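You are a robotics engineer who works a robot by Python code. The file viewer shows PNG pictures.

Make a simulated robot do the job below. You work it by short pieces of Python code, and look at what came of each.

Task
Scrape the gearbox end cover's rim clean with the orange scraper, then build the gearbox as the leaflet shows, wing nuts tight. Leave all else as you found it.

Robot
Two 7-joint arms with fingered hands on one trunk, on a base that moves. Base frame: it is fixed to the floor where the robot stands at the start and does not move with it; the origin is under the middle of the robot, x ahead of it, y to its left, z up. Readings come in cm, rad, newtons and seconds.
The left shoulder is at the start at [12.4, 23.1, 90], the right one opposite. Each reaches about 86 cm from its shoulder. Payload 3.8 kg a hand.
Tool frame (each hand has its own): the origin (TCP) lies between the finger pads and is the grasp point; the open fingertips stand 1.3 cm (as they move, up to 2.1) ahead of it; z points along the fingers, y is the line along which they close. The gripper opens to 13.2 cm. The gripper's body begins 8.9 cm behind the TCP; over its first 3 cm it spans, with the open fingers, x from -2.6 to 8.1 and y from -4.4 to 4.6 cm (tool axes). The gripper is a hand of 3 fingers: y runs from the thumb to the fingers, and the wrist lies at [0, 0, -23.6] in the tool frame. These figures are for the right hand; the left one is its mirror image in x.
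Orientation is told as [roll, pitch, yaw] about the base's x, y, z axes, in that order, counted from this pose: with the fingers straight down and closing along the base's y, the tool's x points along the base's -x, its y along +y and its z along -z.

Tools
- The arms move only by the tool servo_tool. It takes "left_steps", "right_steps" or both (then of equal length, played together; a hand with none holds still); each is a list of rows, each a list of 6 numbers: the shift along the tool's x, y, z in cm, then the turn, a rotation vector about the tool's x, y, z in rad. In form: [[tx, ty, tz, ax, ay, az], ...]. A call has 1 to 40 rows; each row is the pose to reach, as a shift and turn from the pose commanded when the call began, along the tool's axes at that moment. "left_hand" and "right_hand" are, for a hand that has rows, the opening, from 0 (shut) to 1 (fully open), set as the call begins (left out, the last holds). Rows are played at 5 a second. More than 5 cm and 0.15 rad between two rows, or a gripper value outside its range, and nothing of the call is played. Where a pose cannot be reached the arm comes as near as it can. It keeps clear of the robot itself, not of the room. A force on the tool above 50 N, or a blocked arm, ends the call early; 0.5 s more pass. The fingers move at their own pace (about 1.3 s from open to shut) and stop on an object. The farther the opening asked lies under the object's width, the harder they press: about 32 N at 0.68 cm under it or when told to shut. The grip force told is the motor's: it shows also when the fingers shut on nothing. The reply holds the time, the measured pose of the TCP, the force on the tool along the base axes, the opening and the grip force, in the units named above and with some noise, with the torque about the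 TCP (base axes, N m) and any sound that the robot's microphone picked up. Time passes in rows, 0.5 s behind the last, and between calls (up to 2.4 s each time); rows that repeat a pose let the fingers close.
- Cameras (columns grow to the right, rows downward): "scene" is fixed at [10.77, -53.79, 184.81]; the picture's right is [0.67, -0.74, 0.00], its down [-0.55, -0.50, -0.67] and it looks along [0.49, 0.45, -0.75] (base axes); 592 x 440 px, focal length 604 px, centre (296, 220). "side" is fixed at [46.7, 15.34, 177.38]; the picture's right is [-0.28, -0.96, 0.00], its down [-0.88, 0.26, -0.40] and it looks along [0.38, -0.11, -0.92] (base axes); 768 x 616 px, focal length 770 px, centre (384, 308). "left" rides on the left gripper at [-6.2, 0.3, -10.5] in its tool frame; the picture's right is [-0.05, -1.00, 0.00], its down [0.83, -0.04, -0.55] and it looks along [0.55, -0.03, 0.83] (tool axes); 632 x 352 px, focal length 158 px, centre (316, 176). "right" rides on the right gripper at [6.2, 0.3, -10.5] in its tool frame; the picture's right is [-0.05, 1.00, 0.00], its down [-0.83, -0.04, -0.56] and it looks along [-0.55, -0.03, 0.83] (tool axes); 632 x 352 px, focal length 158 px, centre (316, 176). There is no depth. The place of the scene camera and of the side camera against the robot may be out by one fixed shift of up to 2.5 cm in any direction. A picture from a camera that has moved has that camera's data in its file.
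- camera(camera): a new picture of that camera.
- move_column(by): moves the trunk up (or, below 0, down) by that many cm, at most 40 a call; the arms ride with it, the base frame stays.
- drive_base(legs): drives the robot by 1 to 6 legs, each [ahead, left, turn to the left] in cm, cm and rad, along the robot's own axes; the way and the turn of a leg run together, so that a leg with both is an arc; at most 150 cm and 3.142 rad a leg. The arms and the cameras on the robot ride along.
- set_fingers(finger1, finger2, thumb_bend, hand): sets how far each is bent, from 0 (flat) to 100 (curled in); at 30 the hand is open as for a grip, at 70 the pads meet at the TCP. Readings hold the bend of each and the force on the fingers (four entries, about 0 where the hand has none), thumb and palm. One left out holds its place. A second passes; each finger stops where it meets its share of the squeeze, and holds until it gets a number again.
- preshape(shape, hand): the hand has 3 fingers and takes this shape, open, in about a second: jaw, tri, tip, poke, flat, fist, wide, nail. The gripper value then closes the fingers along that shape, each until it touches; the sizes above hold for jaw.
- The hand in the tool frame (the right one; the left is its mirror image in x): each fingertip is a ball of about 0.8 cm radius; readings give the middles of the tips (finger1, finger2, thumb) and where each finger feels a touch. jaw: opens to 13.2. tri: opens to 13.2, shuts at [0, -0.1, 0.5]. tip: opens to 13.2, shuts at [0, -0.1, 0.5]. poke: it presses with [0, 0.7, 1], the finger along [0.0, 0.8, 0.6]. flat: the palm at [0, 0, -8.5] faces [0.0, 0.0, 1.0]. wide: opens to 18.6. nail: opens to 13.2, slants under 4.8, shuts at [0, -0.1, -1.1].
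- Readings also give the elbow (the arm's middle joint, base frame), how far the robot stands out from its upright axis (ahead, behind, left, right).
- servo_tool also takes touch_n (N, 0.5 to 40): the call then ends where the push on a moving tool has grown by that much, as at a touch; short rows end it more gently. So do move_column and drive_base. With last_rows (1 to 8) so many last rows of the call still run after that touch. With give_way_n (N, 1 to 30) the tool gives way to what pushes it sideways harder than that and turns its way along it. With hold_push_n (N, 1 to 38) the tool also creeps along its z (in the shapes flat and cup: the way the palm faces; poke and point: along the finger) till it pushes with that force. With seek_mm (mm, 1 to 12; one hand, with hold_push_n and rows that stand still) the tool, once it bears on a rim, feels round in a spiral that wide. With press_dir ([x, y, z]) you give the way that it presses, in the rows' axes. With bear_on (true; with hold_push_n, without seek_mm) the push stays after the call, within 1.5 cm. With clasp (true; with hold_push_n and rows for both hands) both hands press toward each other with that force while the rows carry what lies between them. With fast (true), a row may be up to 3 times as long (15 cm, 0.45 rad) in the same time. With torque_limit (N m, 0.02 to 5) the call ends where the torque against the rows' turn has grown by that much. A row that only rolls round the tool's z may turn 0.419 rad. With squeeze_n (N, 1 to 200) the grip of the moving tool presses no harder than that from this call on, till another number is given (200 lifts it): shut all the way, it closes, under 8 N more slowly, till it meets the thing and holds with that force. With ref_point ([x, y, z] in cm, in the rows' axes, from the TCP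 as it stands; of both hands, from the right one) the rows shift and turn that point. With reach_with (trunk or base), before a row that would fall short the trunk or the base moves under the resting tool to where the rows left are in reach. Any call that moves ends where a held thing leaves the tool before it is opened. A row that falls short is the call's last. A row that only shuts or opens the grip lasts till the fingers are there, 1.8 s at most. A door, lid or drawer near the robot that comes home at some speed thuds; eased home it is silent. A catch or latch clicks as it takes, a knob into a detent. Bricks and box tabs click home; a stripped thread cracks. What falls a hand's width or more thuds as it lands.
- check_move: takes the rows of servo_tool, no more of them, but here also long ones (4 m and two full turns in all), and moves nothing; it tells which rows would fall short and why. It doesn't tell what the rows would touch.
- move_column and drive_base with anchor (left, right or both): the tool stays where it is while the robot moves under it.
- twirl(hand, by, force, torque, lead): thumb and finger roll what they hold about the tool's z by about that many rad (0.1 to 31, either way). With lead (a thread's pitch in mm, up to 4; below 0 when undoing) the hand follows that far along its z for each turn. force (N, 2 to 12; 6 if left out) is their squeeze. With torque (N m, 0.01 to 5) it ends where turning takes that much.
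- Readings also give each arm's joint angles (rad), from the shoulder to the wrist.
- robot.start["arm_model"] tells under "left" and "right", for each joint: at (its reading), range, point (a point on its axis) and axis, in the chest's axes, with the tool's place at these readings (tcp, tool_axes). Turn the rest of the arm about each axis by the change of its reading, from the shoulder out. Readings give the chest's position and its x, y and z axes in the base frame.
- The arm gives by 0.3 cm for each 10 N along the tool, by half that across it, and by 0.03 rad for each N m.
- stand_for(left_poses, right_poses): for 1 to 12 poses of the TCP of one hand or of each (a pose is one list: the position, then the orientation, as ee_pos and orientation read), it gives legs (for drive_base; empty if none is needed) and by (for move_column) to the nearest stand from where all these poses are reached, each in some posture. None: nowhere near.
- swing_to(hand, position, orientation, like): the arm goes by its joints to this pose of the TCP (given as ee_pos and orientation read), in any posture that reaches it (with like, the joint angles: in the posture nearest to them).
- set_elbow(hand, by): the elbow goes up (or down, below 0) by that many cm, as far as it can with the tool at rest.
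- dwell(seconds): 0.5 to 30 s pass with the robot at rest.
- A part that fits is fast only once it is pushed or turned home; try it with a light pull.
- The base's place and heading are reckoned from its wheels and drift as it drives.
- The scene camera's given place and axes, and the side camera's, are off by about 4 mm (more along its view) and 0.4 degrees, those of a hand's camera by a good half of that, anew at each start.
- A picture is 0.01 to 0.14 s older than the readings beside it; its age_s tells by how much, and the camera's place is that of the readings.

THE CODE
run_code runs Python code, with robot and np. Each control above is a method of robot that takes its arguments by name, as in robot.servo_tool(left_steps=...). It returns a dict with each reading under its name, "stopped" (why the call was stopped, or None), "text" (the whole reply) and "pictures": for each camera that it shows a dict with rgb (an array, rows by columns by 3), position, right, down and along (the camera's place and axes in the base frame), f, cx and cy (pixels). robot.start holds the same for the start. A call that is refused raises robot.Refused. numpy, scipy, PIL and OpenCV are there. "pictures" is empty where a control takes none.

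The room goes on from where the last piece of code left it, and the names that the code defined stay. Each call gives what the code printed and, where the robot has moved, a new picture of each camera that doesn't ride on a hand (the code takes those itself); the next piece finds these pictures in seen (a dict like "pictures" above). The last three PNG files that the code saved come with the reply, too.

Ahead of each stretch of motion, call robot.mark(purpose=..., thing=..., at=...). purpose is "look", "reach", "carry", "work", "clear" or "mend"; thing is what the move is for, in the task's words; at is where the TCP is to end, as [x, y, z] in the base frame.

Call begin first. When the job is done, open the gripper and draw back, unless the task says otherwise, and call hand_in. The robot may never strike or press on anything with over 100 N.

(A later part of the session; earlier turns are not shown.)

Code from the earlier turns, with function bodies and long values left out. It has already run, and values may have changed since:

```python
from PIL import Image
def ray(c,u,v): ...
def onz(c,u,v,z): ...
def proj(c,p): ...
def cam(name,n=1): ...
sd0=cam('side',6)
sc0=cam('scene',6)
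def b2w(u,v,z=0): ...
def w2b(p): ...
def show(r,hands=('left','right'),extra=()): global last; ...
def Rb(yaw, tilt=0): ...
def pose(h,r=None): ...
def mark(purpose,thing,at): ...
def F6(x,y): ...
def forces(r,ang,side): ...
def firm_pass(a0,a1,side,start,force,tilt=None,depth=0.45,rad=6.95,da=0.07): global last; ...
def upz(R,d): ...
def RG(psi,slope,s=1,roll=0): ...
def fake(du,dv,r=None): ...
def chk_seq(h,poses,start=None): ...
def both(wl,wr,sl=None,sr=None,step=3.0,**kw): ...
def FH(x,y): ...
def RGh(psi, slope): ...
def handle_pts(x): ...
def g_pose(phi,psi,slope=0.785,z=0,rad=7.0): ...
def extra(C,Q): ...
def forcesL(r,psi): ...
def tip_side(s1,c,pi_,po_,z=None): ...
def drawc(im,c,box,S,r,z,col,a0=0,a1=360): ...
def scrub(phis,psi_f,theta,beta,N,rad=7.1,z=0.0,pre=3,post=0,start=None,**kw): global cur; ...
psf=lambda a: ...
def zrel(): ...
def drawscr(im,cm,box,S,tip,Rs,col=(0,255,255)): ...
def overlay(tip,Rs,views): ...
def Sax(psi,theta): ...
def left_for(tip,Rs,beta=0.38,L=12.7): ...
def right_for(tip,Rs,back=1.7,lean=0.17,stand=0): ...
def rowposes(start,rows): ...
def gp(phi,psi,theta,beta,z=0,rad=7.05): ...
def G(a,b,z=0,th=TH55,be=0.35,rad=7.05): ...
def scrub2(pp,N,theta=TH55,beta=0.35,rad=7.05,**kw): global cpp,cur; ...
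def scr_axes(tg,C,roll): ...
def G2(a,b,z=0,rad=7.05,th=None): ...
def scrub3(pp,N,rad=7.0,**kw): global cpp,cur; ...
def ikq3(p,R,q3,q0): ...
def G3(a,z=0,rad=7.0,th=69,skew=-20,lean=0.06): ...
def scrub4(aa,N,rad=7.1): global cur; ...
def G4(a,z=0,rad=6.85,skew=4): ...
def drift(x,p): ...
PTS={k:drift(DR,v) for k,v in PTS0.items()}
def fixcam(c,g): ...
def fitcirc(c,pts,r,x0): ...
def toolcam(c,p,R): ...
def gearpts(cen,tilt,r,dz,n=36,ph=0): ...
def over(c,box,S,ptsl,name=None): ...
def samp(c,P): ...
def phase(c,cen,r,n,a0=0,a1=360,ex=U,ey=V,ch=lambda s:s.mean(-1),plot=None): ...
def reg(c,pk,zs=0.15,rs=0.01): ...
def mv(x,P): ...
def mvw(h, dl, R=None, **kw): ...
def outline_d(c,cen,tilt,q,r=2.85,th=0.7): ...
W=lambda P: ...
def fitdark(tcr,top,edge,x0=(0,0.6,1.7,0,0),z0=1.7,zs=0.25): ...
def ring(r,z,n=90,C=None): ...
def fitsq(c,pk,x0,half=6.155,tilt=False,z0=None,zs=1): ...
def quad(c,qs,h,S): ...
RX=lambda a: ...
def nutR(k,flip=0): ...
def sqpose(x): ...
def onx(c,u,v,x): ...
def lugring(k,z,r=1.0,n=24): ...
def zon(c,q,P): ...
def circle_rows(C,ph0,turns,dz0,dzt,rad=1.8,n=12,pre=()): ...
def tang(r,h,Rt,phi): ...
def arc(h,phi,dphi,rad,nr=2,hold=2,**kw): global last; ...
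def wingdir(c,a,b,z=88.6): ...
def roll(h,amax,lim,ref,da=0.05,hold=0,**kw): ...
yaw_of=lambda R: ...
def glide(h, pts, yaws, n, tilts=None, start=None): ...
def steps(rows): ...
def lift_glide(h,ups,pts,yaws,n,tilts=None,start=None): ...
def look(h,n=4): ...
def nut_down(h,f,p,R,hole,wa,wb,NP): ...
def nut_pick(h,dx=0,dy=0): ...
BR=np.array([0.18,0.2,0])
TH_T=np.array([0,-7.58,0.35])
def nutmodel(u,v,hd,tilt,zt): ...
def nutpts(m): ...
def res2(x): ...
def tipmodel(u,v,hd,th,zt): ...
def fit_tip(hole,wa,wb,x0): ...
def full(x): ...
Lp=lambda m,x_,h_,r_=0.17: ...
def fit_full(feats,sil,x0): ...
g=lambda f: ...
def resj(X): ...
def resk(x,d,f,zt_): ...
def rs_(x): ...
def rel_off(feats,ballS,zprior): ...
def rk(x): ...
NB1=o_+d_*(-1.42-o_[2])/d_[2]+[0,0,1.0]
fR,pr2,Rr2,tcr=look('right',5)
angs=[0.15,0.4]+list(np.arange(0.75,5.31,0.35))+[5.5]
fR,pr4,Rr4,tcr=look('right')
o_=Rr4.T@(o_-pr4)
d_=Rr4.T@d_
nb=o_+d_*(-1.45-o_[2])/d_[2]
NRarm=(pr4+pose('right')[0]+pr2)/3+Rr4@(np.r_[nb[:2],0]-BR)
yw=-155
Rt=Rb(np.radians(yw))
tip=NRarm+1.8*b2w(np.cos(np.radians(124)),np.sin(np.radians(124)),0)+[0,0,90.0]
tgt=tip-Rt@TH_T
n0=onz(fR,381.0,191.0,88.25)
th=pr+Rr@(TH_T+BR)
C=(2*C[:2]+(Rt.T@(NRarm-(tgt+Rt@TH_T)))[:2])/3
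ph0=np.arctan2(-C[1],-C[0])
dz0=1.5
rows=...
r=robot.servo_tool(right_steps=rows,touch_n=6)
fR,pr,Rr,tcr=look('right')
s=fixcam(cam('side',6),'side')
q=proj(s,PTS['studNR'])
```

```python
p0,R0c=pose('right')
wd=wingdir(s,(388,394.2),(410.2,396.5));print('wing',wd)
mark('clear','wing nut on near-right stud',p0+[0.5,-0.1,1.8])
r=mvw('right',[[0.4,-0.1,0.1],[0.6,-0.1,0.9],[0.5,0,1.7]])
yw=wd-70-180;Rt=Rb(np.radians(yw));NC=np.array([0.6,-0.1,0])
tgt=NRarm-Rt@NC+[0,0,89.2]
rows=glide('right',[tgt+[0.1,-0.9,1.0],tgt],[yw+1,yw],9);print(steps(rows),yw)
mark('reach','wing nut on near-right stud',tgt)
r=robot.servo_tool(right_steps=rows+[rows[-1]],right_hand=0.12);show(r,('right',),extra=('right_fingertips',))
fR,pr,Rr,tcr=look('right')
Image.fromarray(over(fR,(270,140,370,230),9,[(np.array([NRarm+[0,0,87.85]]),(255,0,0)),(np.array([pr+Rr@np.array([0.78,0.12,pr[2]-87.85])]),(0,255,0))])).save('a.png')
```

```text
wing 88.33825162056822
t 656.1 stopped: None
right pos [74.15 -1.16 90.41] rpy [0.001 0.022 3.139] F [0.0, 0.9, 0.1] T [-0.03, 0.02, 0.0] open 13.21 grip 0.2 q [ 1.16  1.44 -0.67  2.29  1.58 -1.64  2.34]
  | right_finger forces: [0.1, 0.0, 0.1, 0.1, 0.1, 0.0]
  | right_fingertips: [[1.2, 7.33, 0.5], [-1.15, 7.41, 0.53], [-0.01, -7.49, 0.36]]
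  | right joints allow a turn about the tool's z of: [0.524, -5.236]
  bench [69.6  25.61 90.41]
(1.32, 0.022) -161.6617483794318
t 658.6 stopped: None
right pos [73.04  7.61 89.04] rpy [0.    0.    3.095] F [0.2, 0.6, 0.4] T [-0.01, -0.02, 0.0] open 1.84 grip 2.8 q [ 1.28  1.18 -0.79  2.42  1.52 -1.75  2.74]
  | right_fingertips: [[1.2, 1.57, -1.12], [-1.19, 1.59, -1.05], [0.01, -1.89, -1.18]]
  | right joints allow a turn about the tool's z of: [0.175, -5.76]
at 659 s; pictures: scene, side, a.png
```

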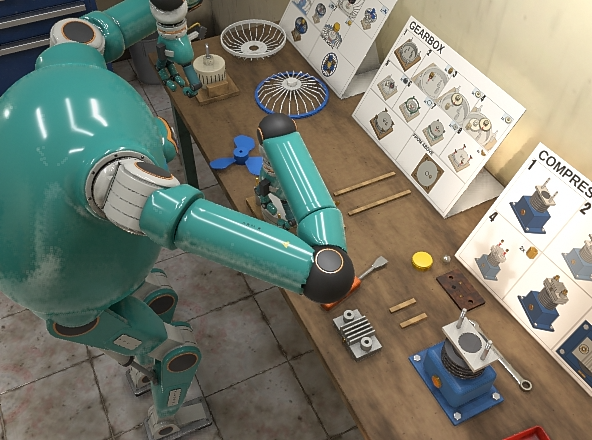

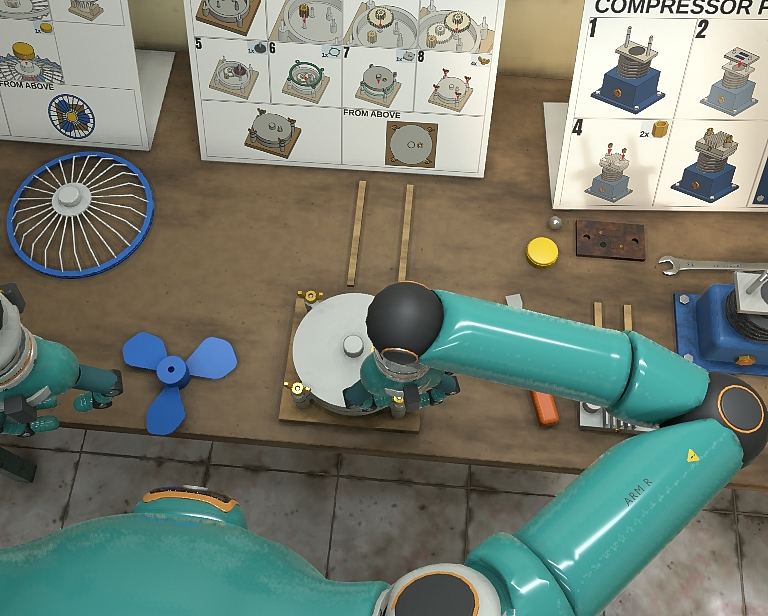

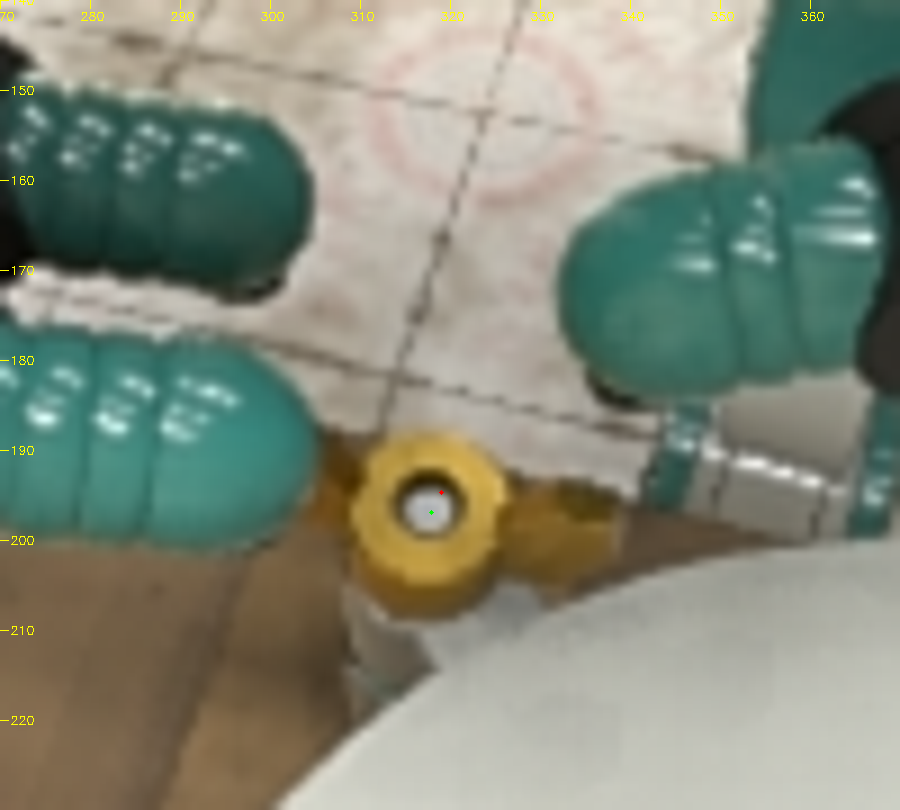

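```python
mark('reach','wing nut on near-right stud',tgt-[0,0,2.1])
r=robot.servo_tool(right_steps=[[-0.03,0.0,z,0,0,0] for z in (0.45,0.9,1.35,1.75,2.05)],touch_n=3);show(r,('right',),extra=('right_fingertips','right_finger forces'))
fR,pr,Rr,tcr=look('right')
Image.fromarray(over(fR,(270,140,370,230),9,[(np.array([pr+Rr@np.array([0.78,0.12,pr[2]-87.85])]),(0,255,0))])).save('a.png')
if r['stopped'] is None:
    mark('work','wing nut on near-right stud',pose('right')[0])
    r=roll('right',0.4,0.55,(0.6,-0.1,0),da=0.04,hold=2)
    fR,pr,Rr,tcr=look('right')
    Image.fromarray(over(fR,(270,140,370,230),9,[(np.array([pr+Rr@np.array([0.78,0.12,pr[2]-87.85])]),(0,255,0))])).save('b.png')
```

```text
t 660.0 stopped: None
right pos [72.97  7.7  87.05] rpy [0.    0.    3.095] F [0.9, 0.0, 0.7] T [-0.01, -0.02, -0.02] open 1.57 grip 0.1 q [ 1.23  1.17 -0.82  2.42  1.46 -1.73  2.73]
  | right_finger forces: [0.0, 0.0, 0.0, 0.0, 0.0, 0.0]
  | right_fingertips: [[1.2, 1.57, -1.12], [-1.19, 1.59, -1.05], [0.06, -1.72, -1.17]]
  | right joints allow a turn about the tool's z of: [0.175, -5.76]
t 661.8 stopped: stopped in row 7 (right hand): the torque grew by the amount asked; the commanded pose is now the measured one
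right pos [73.01  8.01 86.97] rpy [0.003 0.002 2.878] F [0.2, 0.6, -0.1] T [0.0, 0.0, 0.1] open 1.57 grip 0.0 q [ 1.23  1.16 -0.81  2.42  1.45 -1.74  2.95]
  | right_finger forces: [0.0, 0.1, 0.0, 0.0, 0.0, 0.0]
  | right_fingertips: [[1.21, 1.58, -0.96], [-1.19, 1.59, -1.05], [0.06, -1.72, -1.17]]
  | right joints allow a turn about the tool's z of: [0.0, -5.934]
  | stopped in row 7 (right hand): the torque grew by the amount asked; the commanded pose is now the measured one
  turned 12.4
at 662 s; pictures: scene, side, a.png, b.png
```

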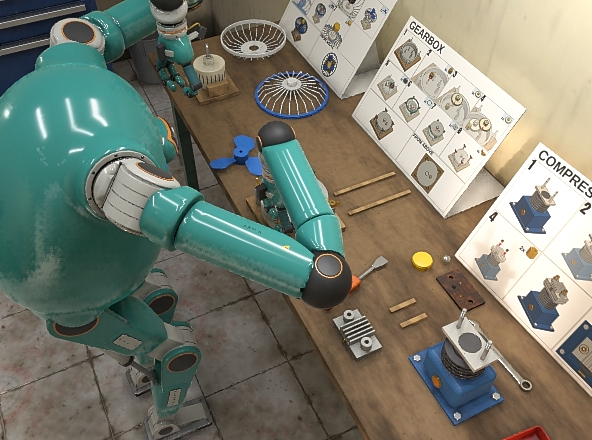

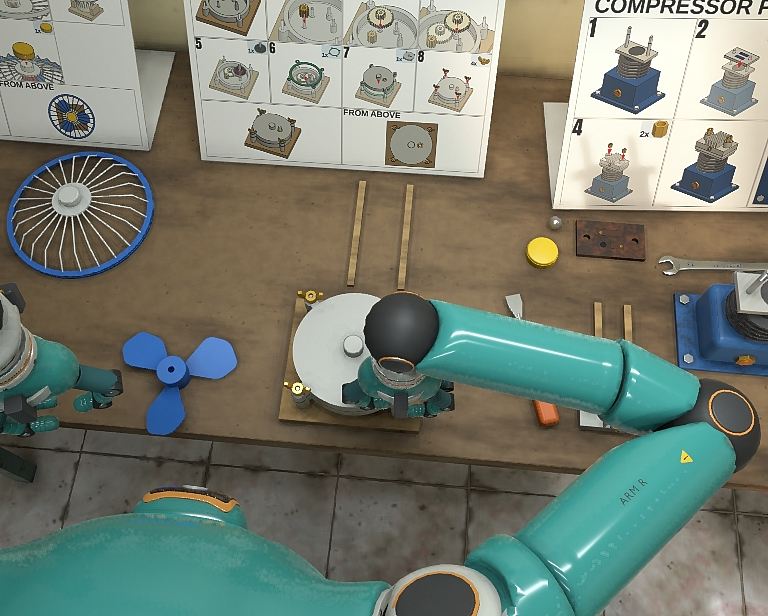

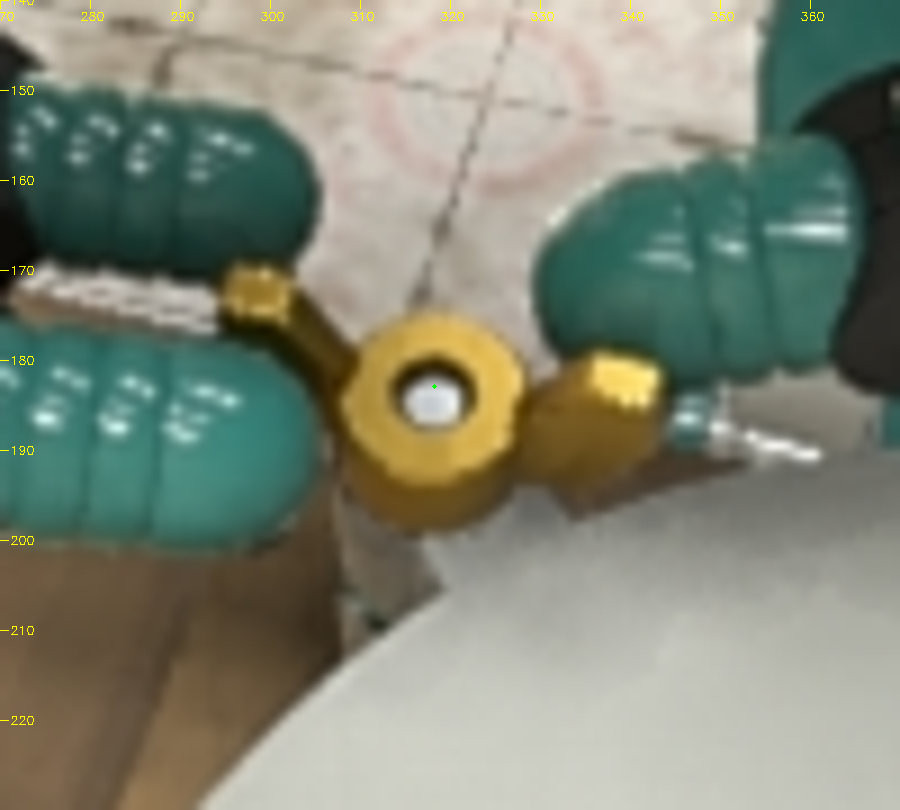

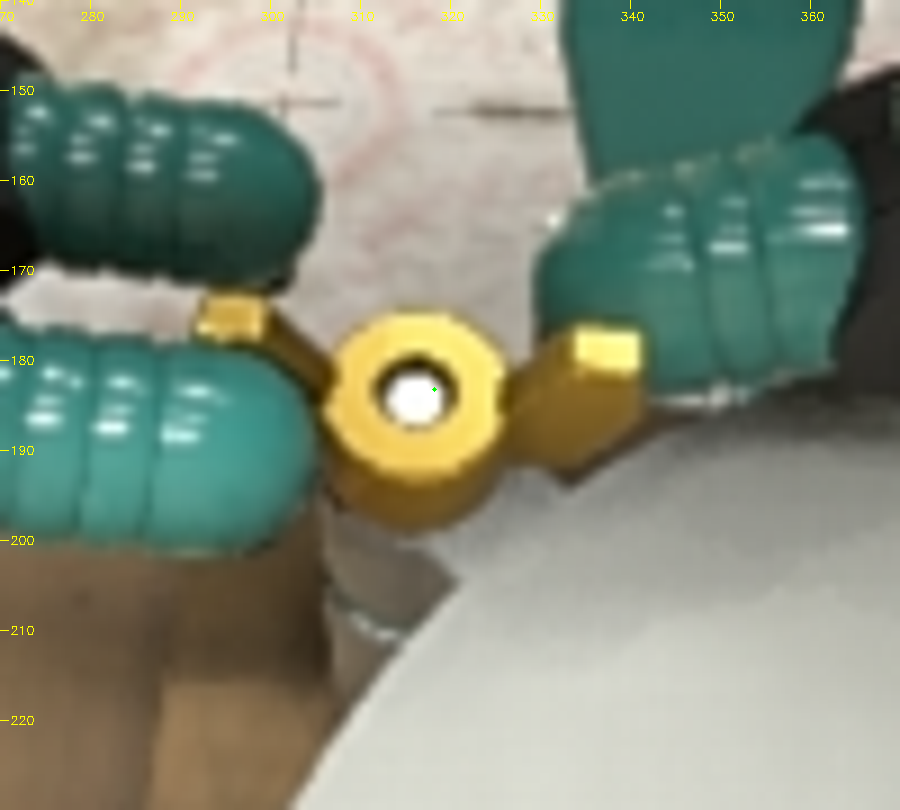

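```python
p0,R0c=pose('right')
mark('clear','wing nut on near-right stud',b2w(57,19,103))
rows=[[0,0,-0.05,0,0,-0.07],[0,0,-0.8,0,0,-0.09],[0,0,-2.0,0,0,-0.09],[0,0,-3.6,0,0,-0.1],[-0.3,0.4,-5.5,0,0,-0.15]]
r=robot.servo_tool(right_steps=rows);show(r,('right',))
rr_=glide('right',[b2w(62.5,28,97.5),b2w(57,19,103)],[-152,-130],11)
ll_=glide('left',[b2w(54,67,104)],[20],11);print(steps(rr_),steps(ll_))
print(robot.check_move(right_steps=rr_,left_steps=ll_)['text'][:120])
r=robot.servo_tool(right_steps=rr_,left_steps=ll_,right_hand=1.0,left_hand=1.0,squeeze_n=200);show(r)
s=fixcam(cam('side',8),'side');sc=fixcam(cam('scene',8),'scene')
over(s,(270,270,440,440),6,[],'a.png');over(sc,(235,150,365,265),8,[],'b.png')
a0=np.asarray(sd0['rgb']).astype(np.uint8);a1=np.asarray(s['rgb']).astype(np.uint8)
Image.fromarray(np.vstack([a0[60:480],a1[60:480]])).resize((1152,1260)).save('c.png')
```

```text
t 663.2 stopped: None
right pos [72.41  7.47 92.49] rpy [0.001 0.002 3.016] F [-0.4, 0.2, 0.0] T [0.0, 0.0, 0.0] open 1.57 grip 0.1 q [ 1.37  1.24 -0.78  2.44  1.65 -1.74  2.83]
  | right joints allow a turn about the tool's z of: [0.175, -5.76]
(2.23, 0.073) (0.39, 0.006)
left hand would fall short: row 3, 4, 5, 6, 7, 8, 9, 10, 11 (row 3: joint 4, 6 at its end (1 is at the shoulder); short 
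t 664.2 stopped: None
left pos [ 76.65  41.28 103.27] rpy [ 0.002  0.011 -0.021] F [-0.1, -0.4, 0.2] T [0.03, -0.02, 0.02] open 12.13 grip 0.1 q [ 1.66  0.89 -0.5   2.51 -1.02  2.01  0.85]
right pos [70.27  5.49 95.49] rpy [ 0.004  0.003 -3.123] F [-0.6, -0.1, -0.3] T [0.01, 0.01, 0.01] open 12.17 grip 0.0 q [ 1.37  1.38 -0.67  2.48  1.78 -1.74  2.63]
  | left hand out of reach, approached as far as the arm can: row 3 (row 3: joint 4, 6 at its end (1 is at the shoulder); short by 0.3 cm and 0.017 rad)
  | left joints allow a turn about the tool's z of: [3.84, -2.269]
  | right joints allow a turn about the tool's z of: [0.349, -5.585]
at 664 s; pictures: scene, side, a.png, b.png, c.png
```

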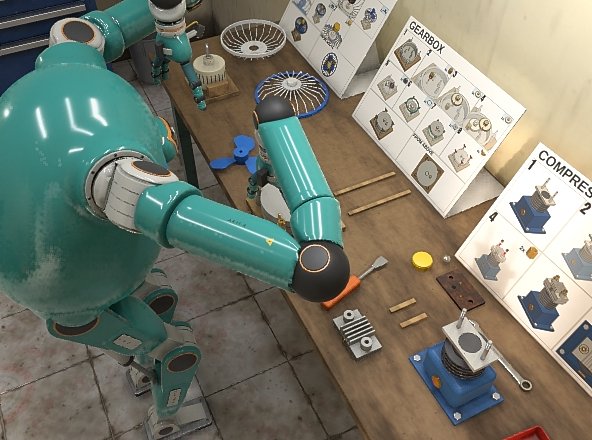

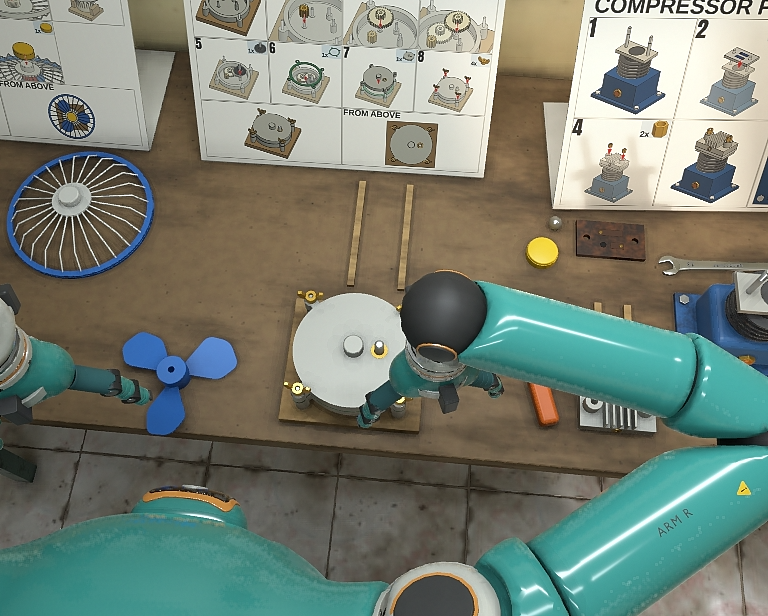

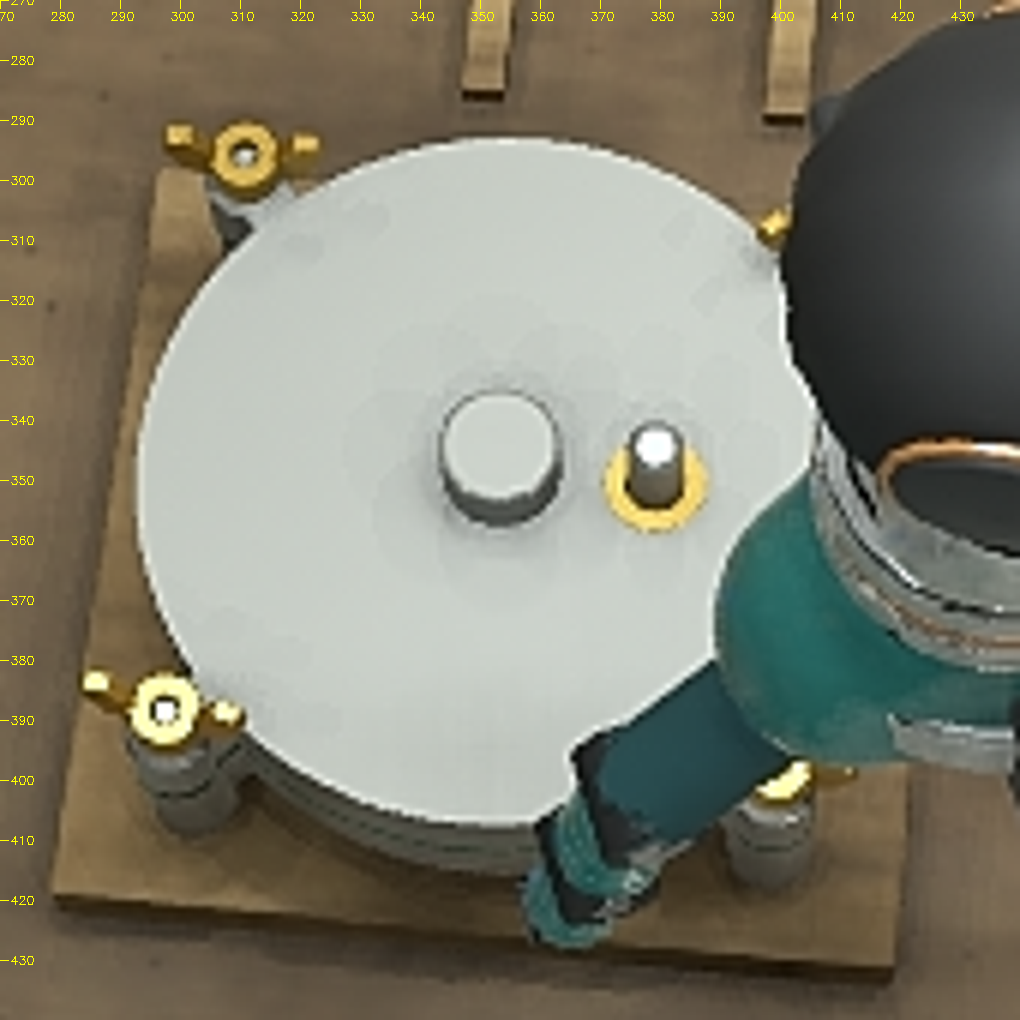

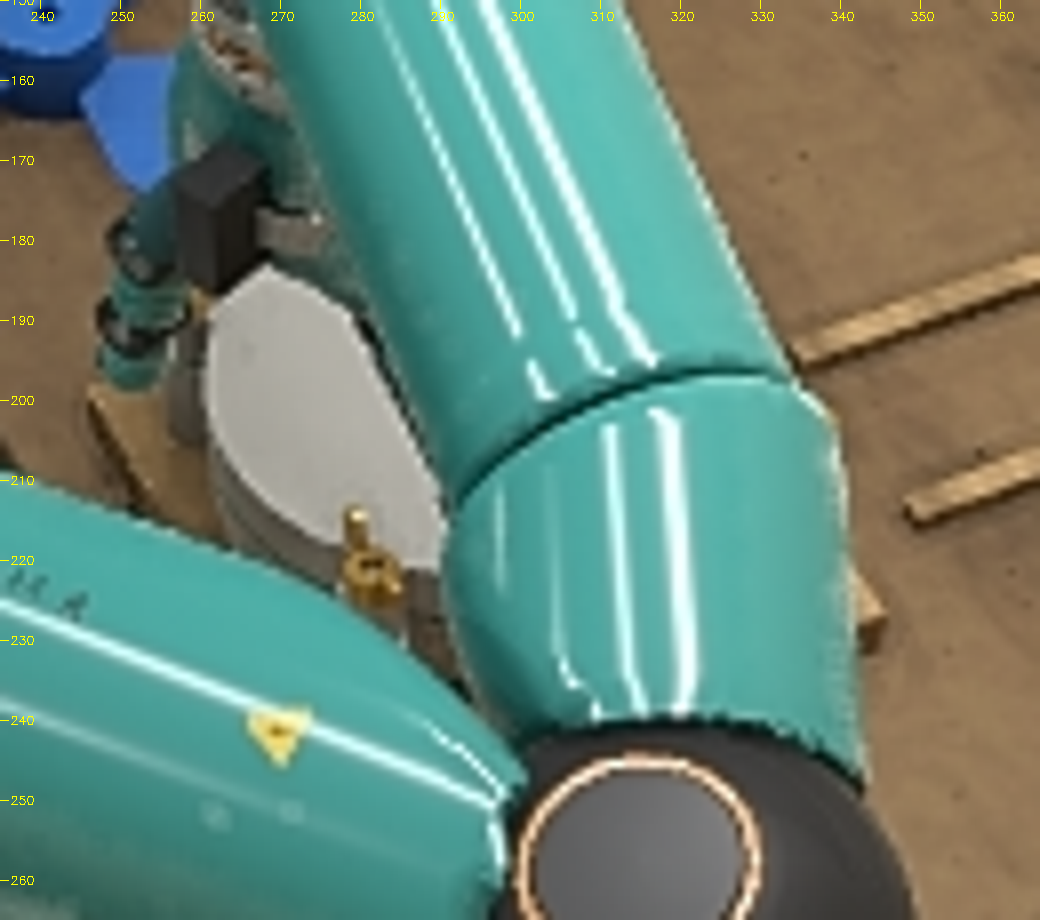

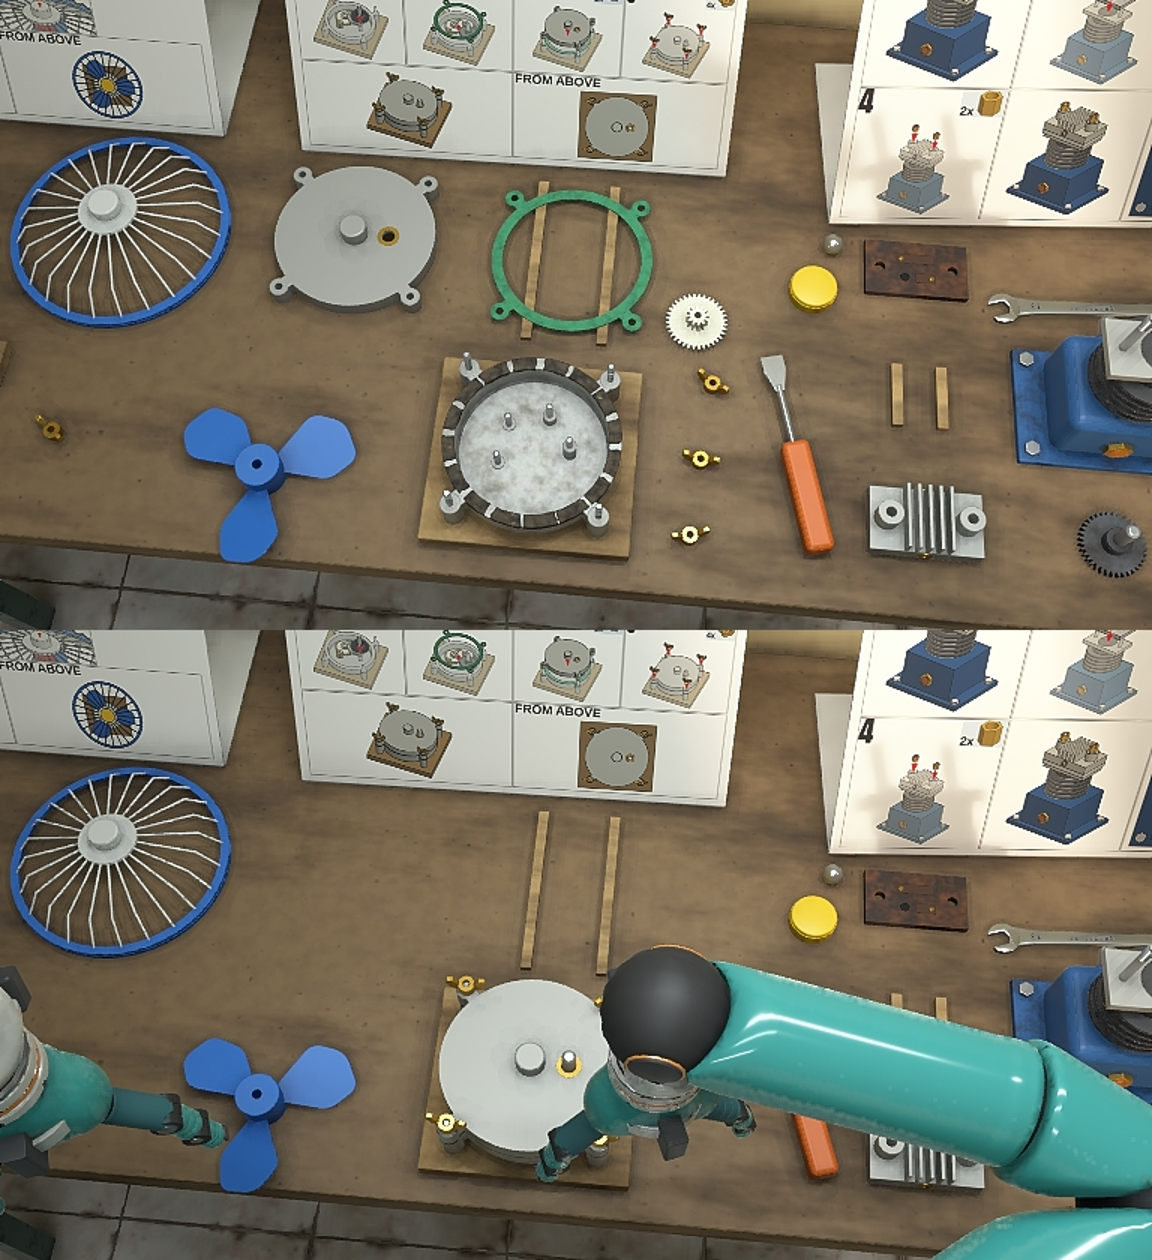

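```python
for tg in (b2w(58,17,103),b2w(60,16,102),b2w(62,16,101)):
    rr_=glide('right',[tg],[-135],9);t_=robot.check_move(right_steps=rr_)['text'];print(steps(rr_),t_[:100])
    if t_.startswith('every row'): break
assert t_.startswith('every row')
mark('clear','gearbox',tg)
r=robot.servo_tool(right_steps=rr_,right_hand=1.0);show(r)
s=fixcam(cam('side',8),'side');sc=fixcam(cam('scene',8),'scene')
over(s,(270,270,440,440),6,[],'a.png');over(sc,(235,150,365,265),8,[],'b.png')
a0=np.asarray(sc0['rgb']).astype(np.uint8);a1=np.asarray(sc['rgb']).astype(np.uint8)
Image.fromarray(np.hstack([a0[:,150:],a1[:,150:]])).resize((1591,792)).save('c.png')
```

```text
(2.33, 0.057) every row is in reach
right fingertips at the last pose, as now bent (base frame): [[64.5, -11.4, 10
t 666.7 stopped: None
left pos [ 76.63  41.3  103.27] rpy [ 0.003  0.011 -0.021] F [-0.4, 0.3, 0.2] T [0.04, 0.0, -0.02] open 13.14 grip 0.2 q [ 1.66  0.89 -0.5   2.51 -1.02  2.01  0.85]
right pos [ 60.29  -5.03 103.05] rpy [-0.005  0.002 -2.724] F [0.1, 0.0, 0.0] T [0.02, -0.02, 0.0] open 13.16 grip 0.1 q [ 1.26  2.35 -0.66  2.45  2.23 -1.38  1.4 ]
  | right joints allow a turn about the tool's z of: [1.745, -4.538]
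at 667 s; pictures: scene, side, a.png, b.png, c.png
```

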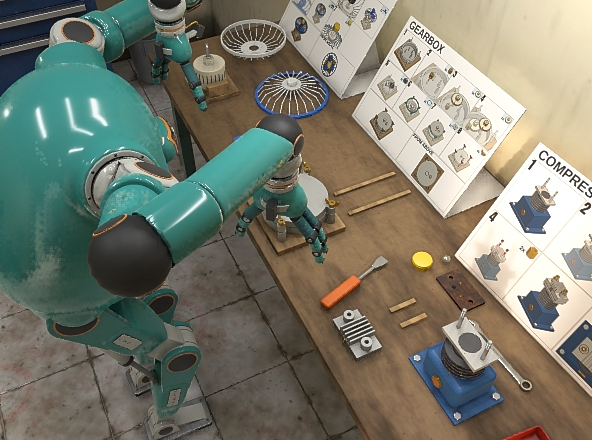

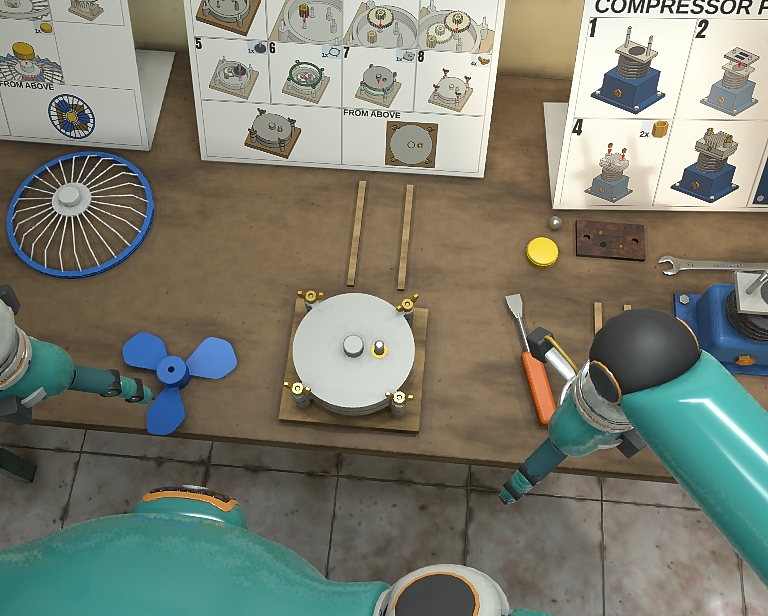

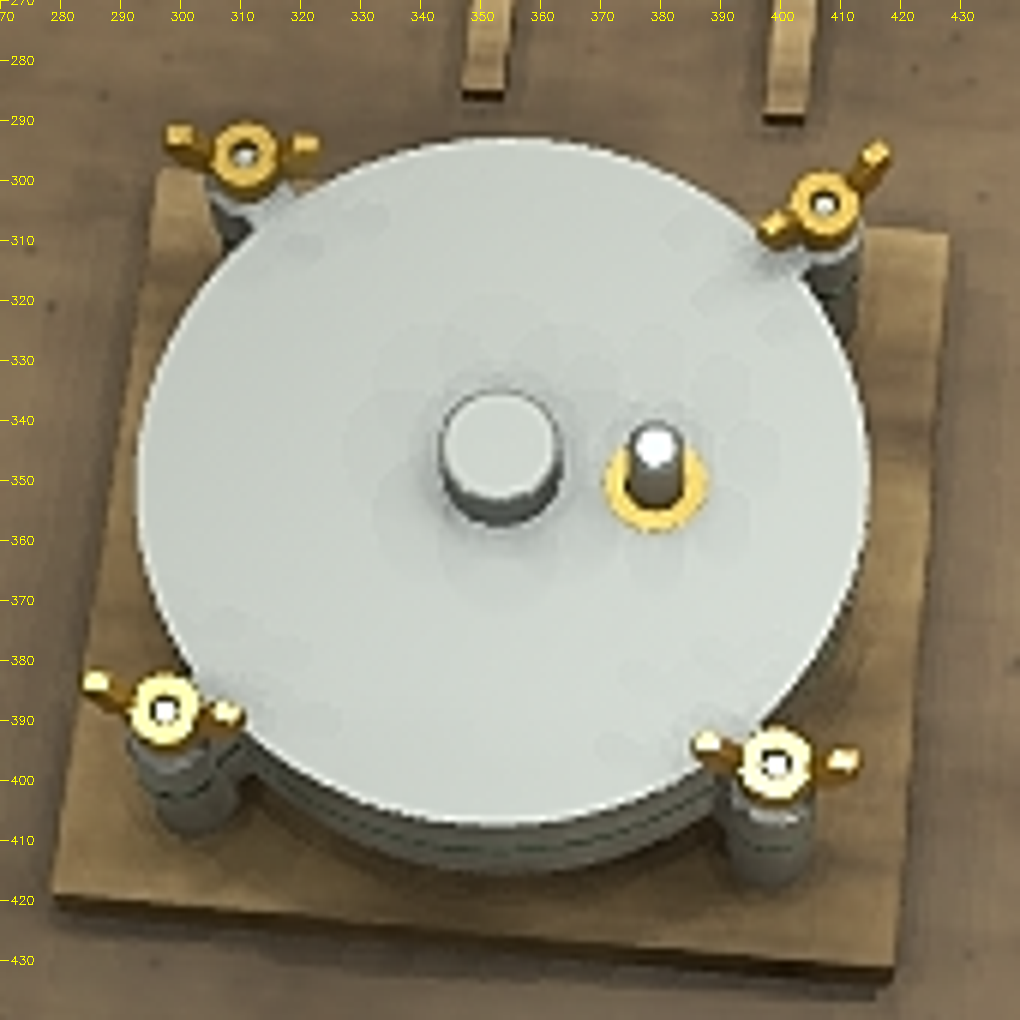

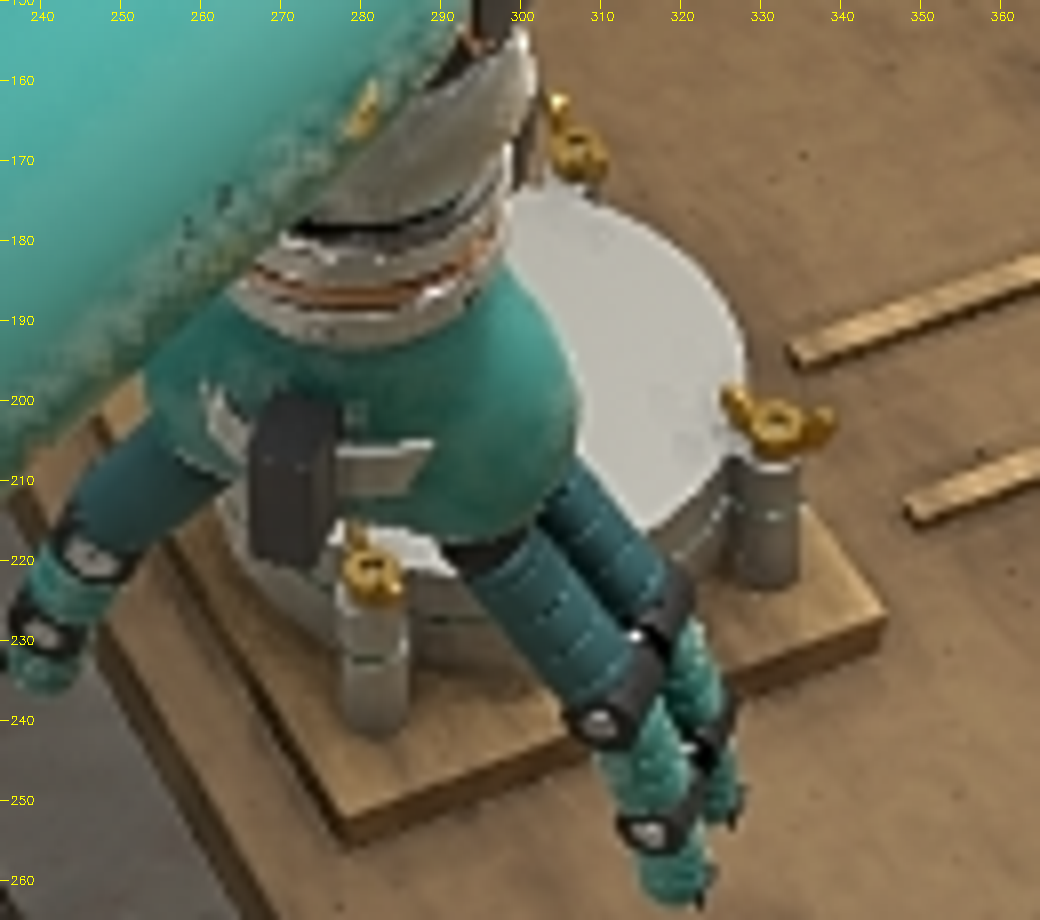

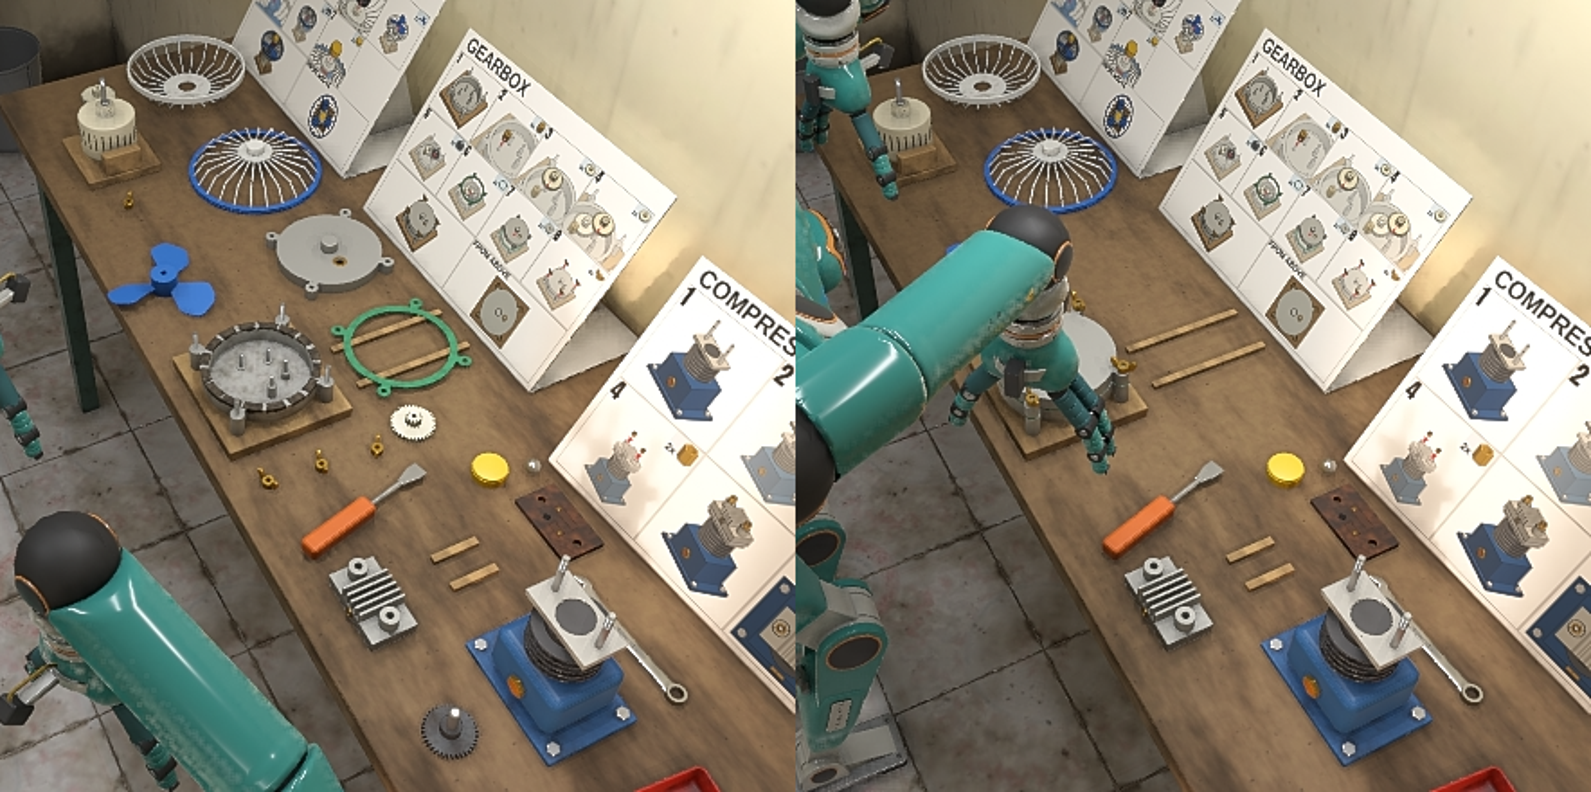

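Request:
hand_in()

```text
Handed in.
```

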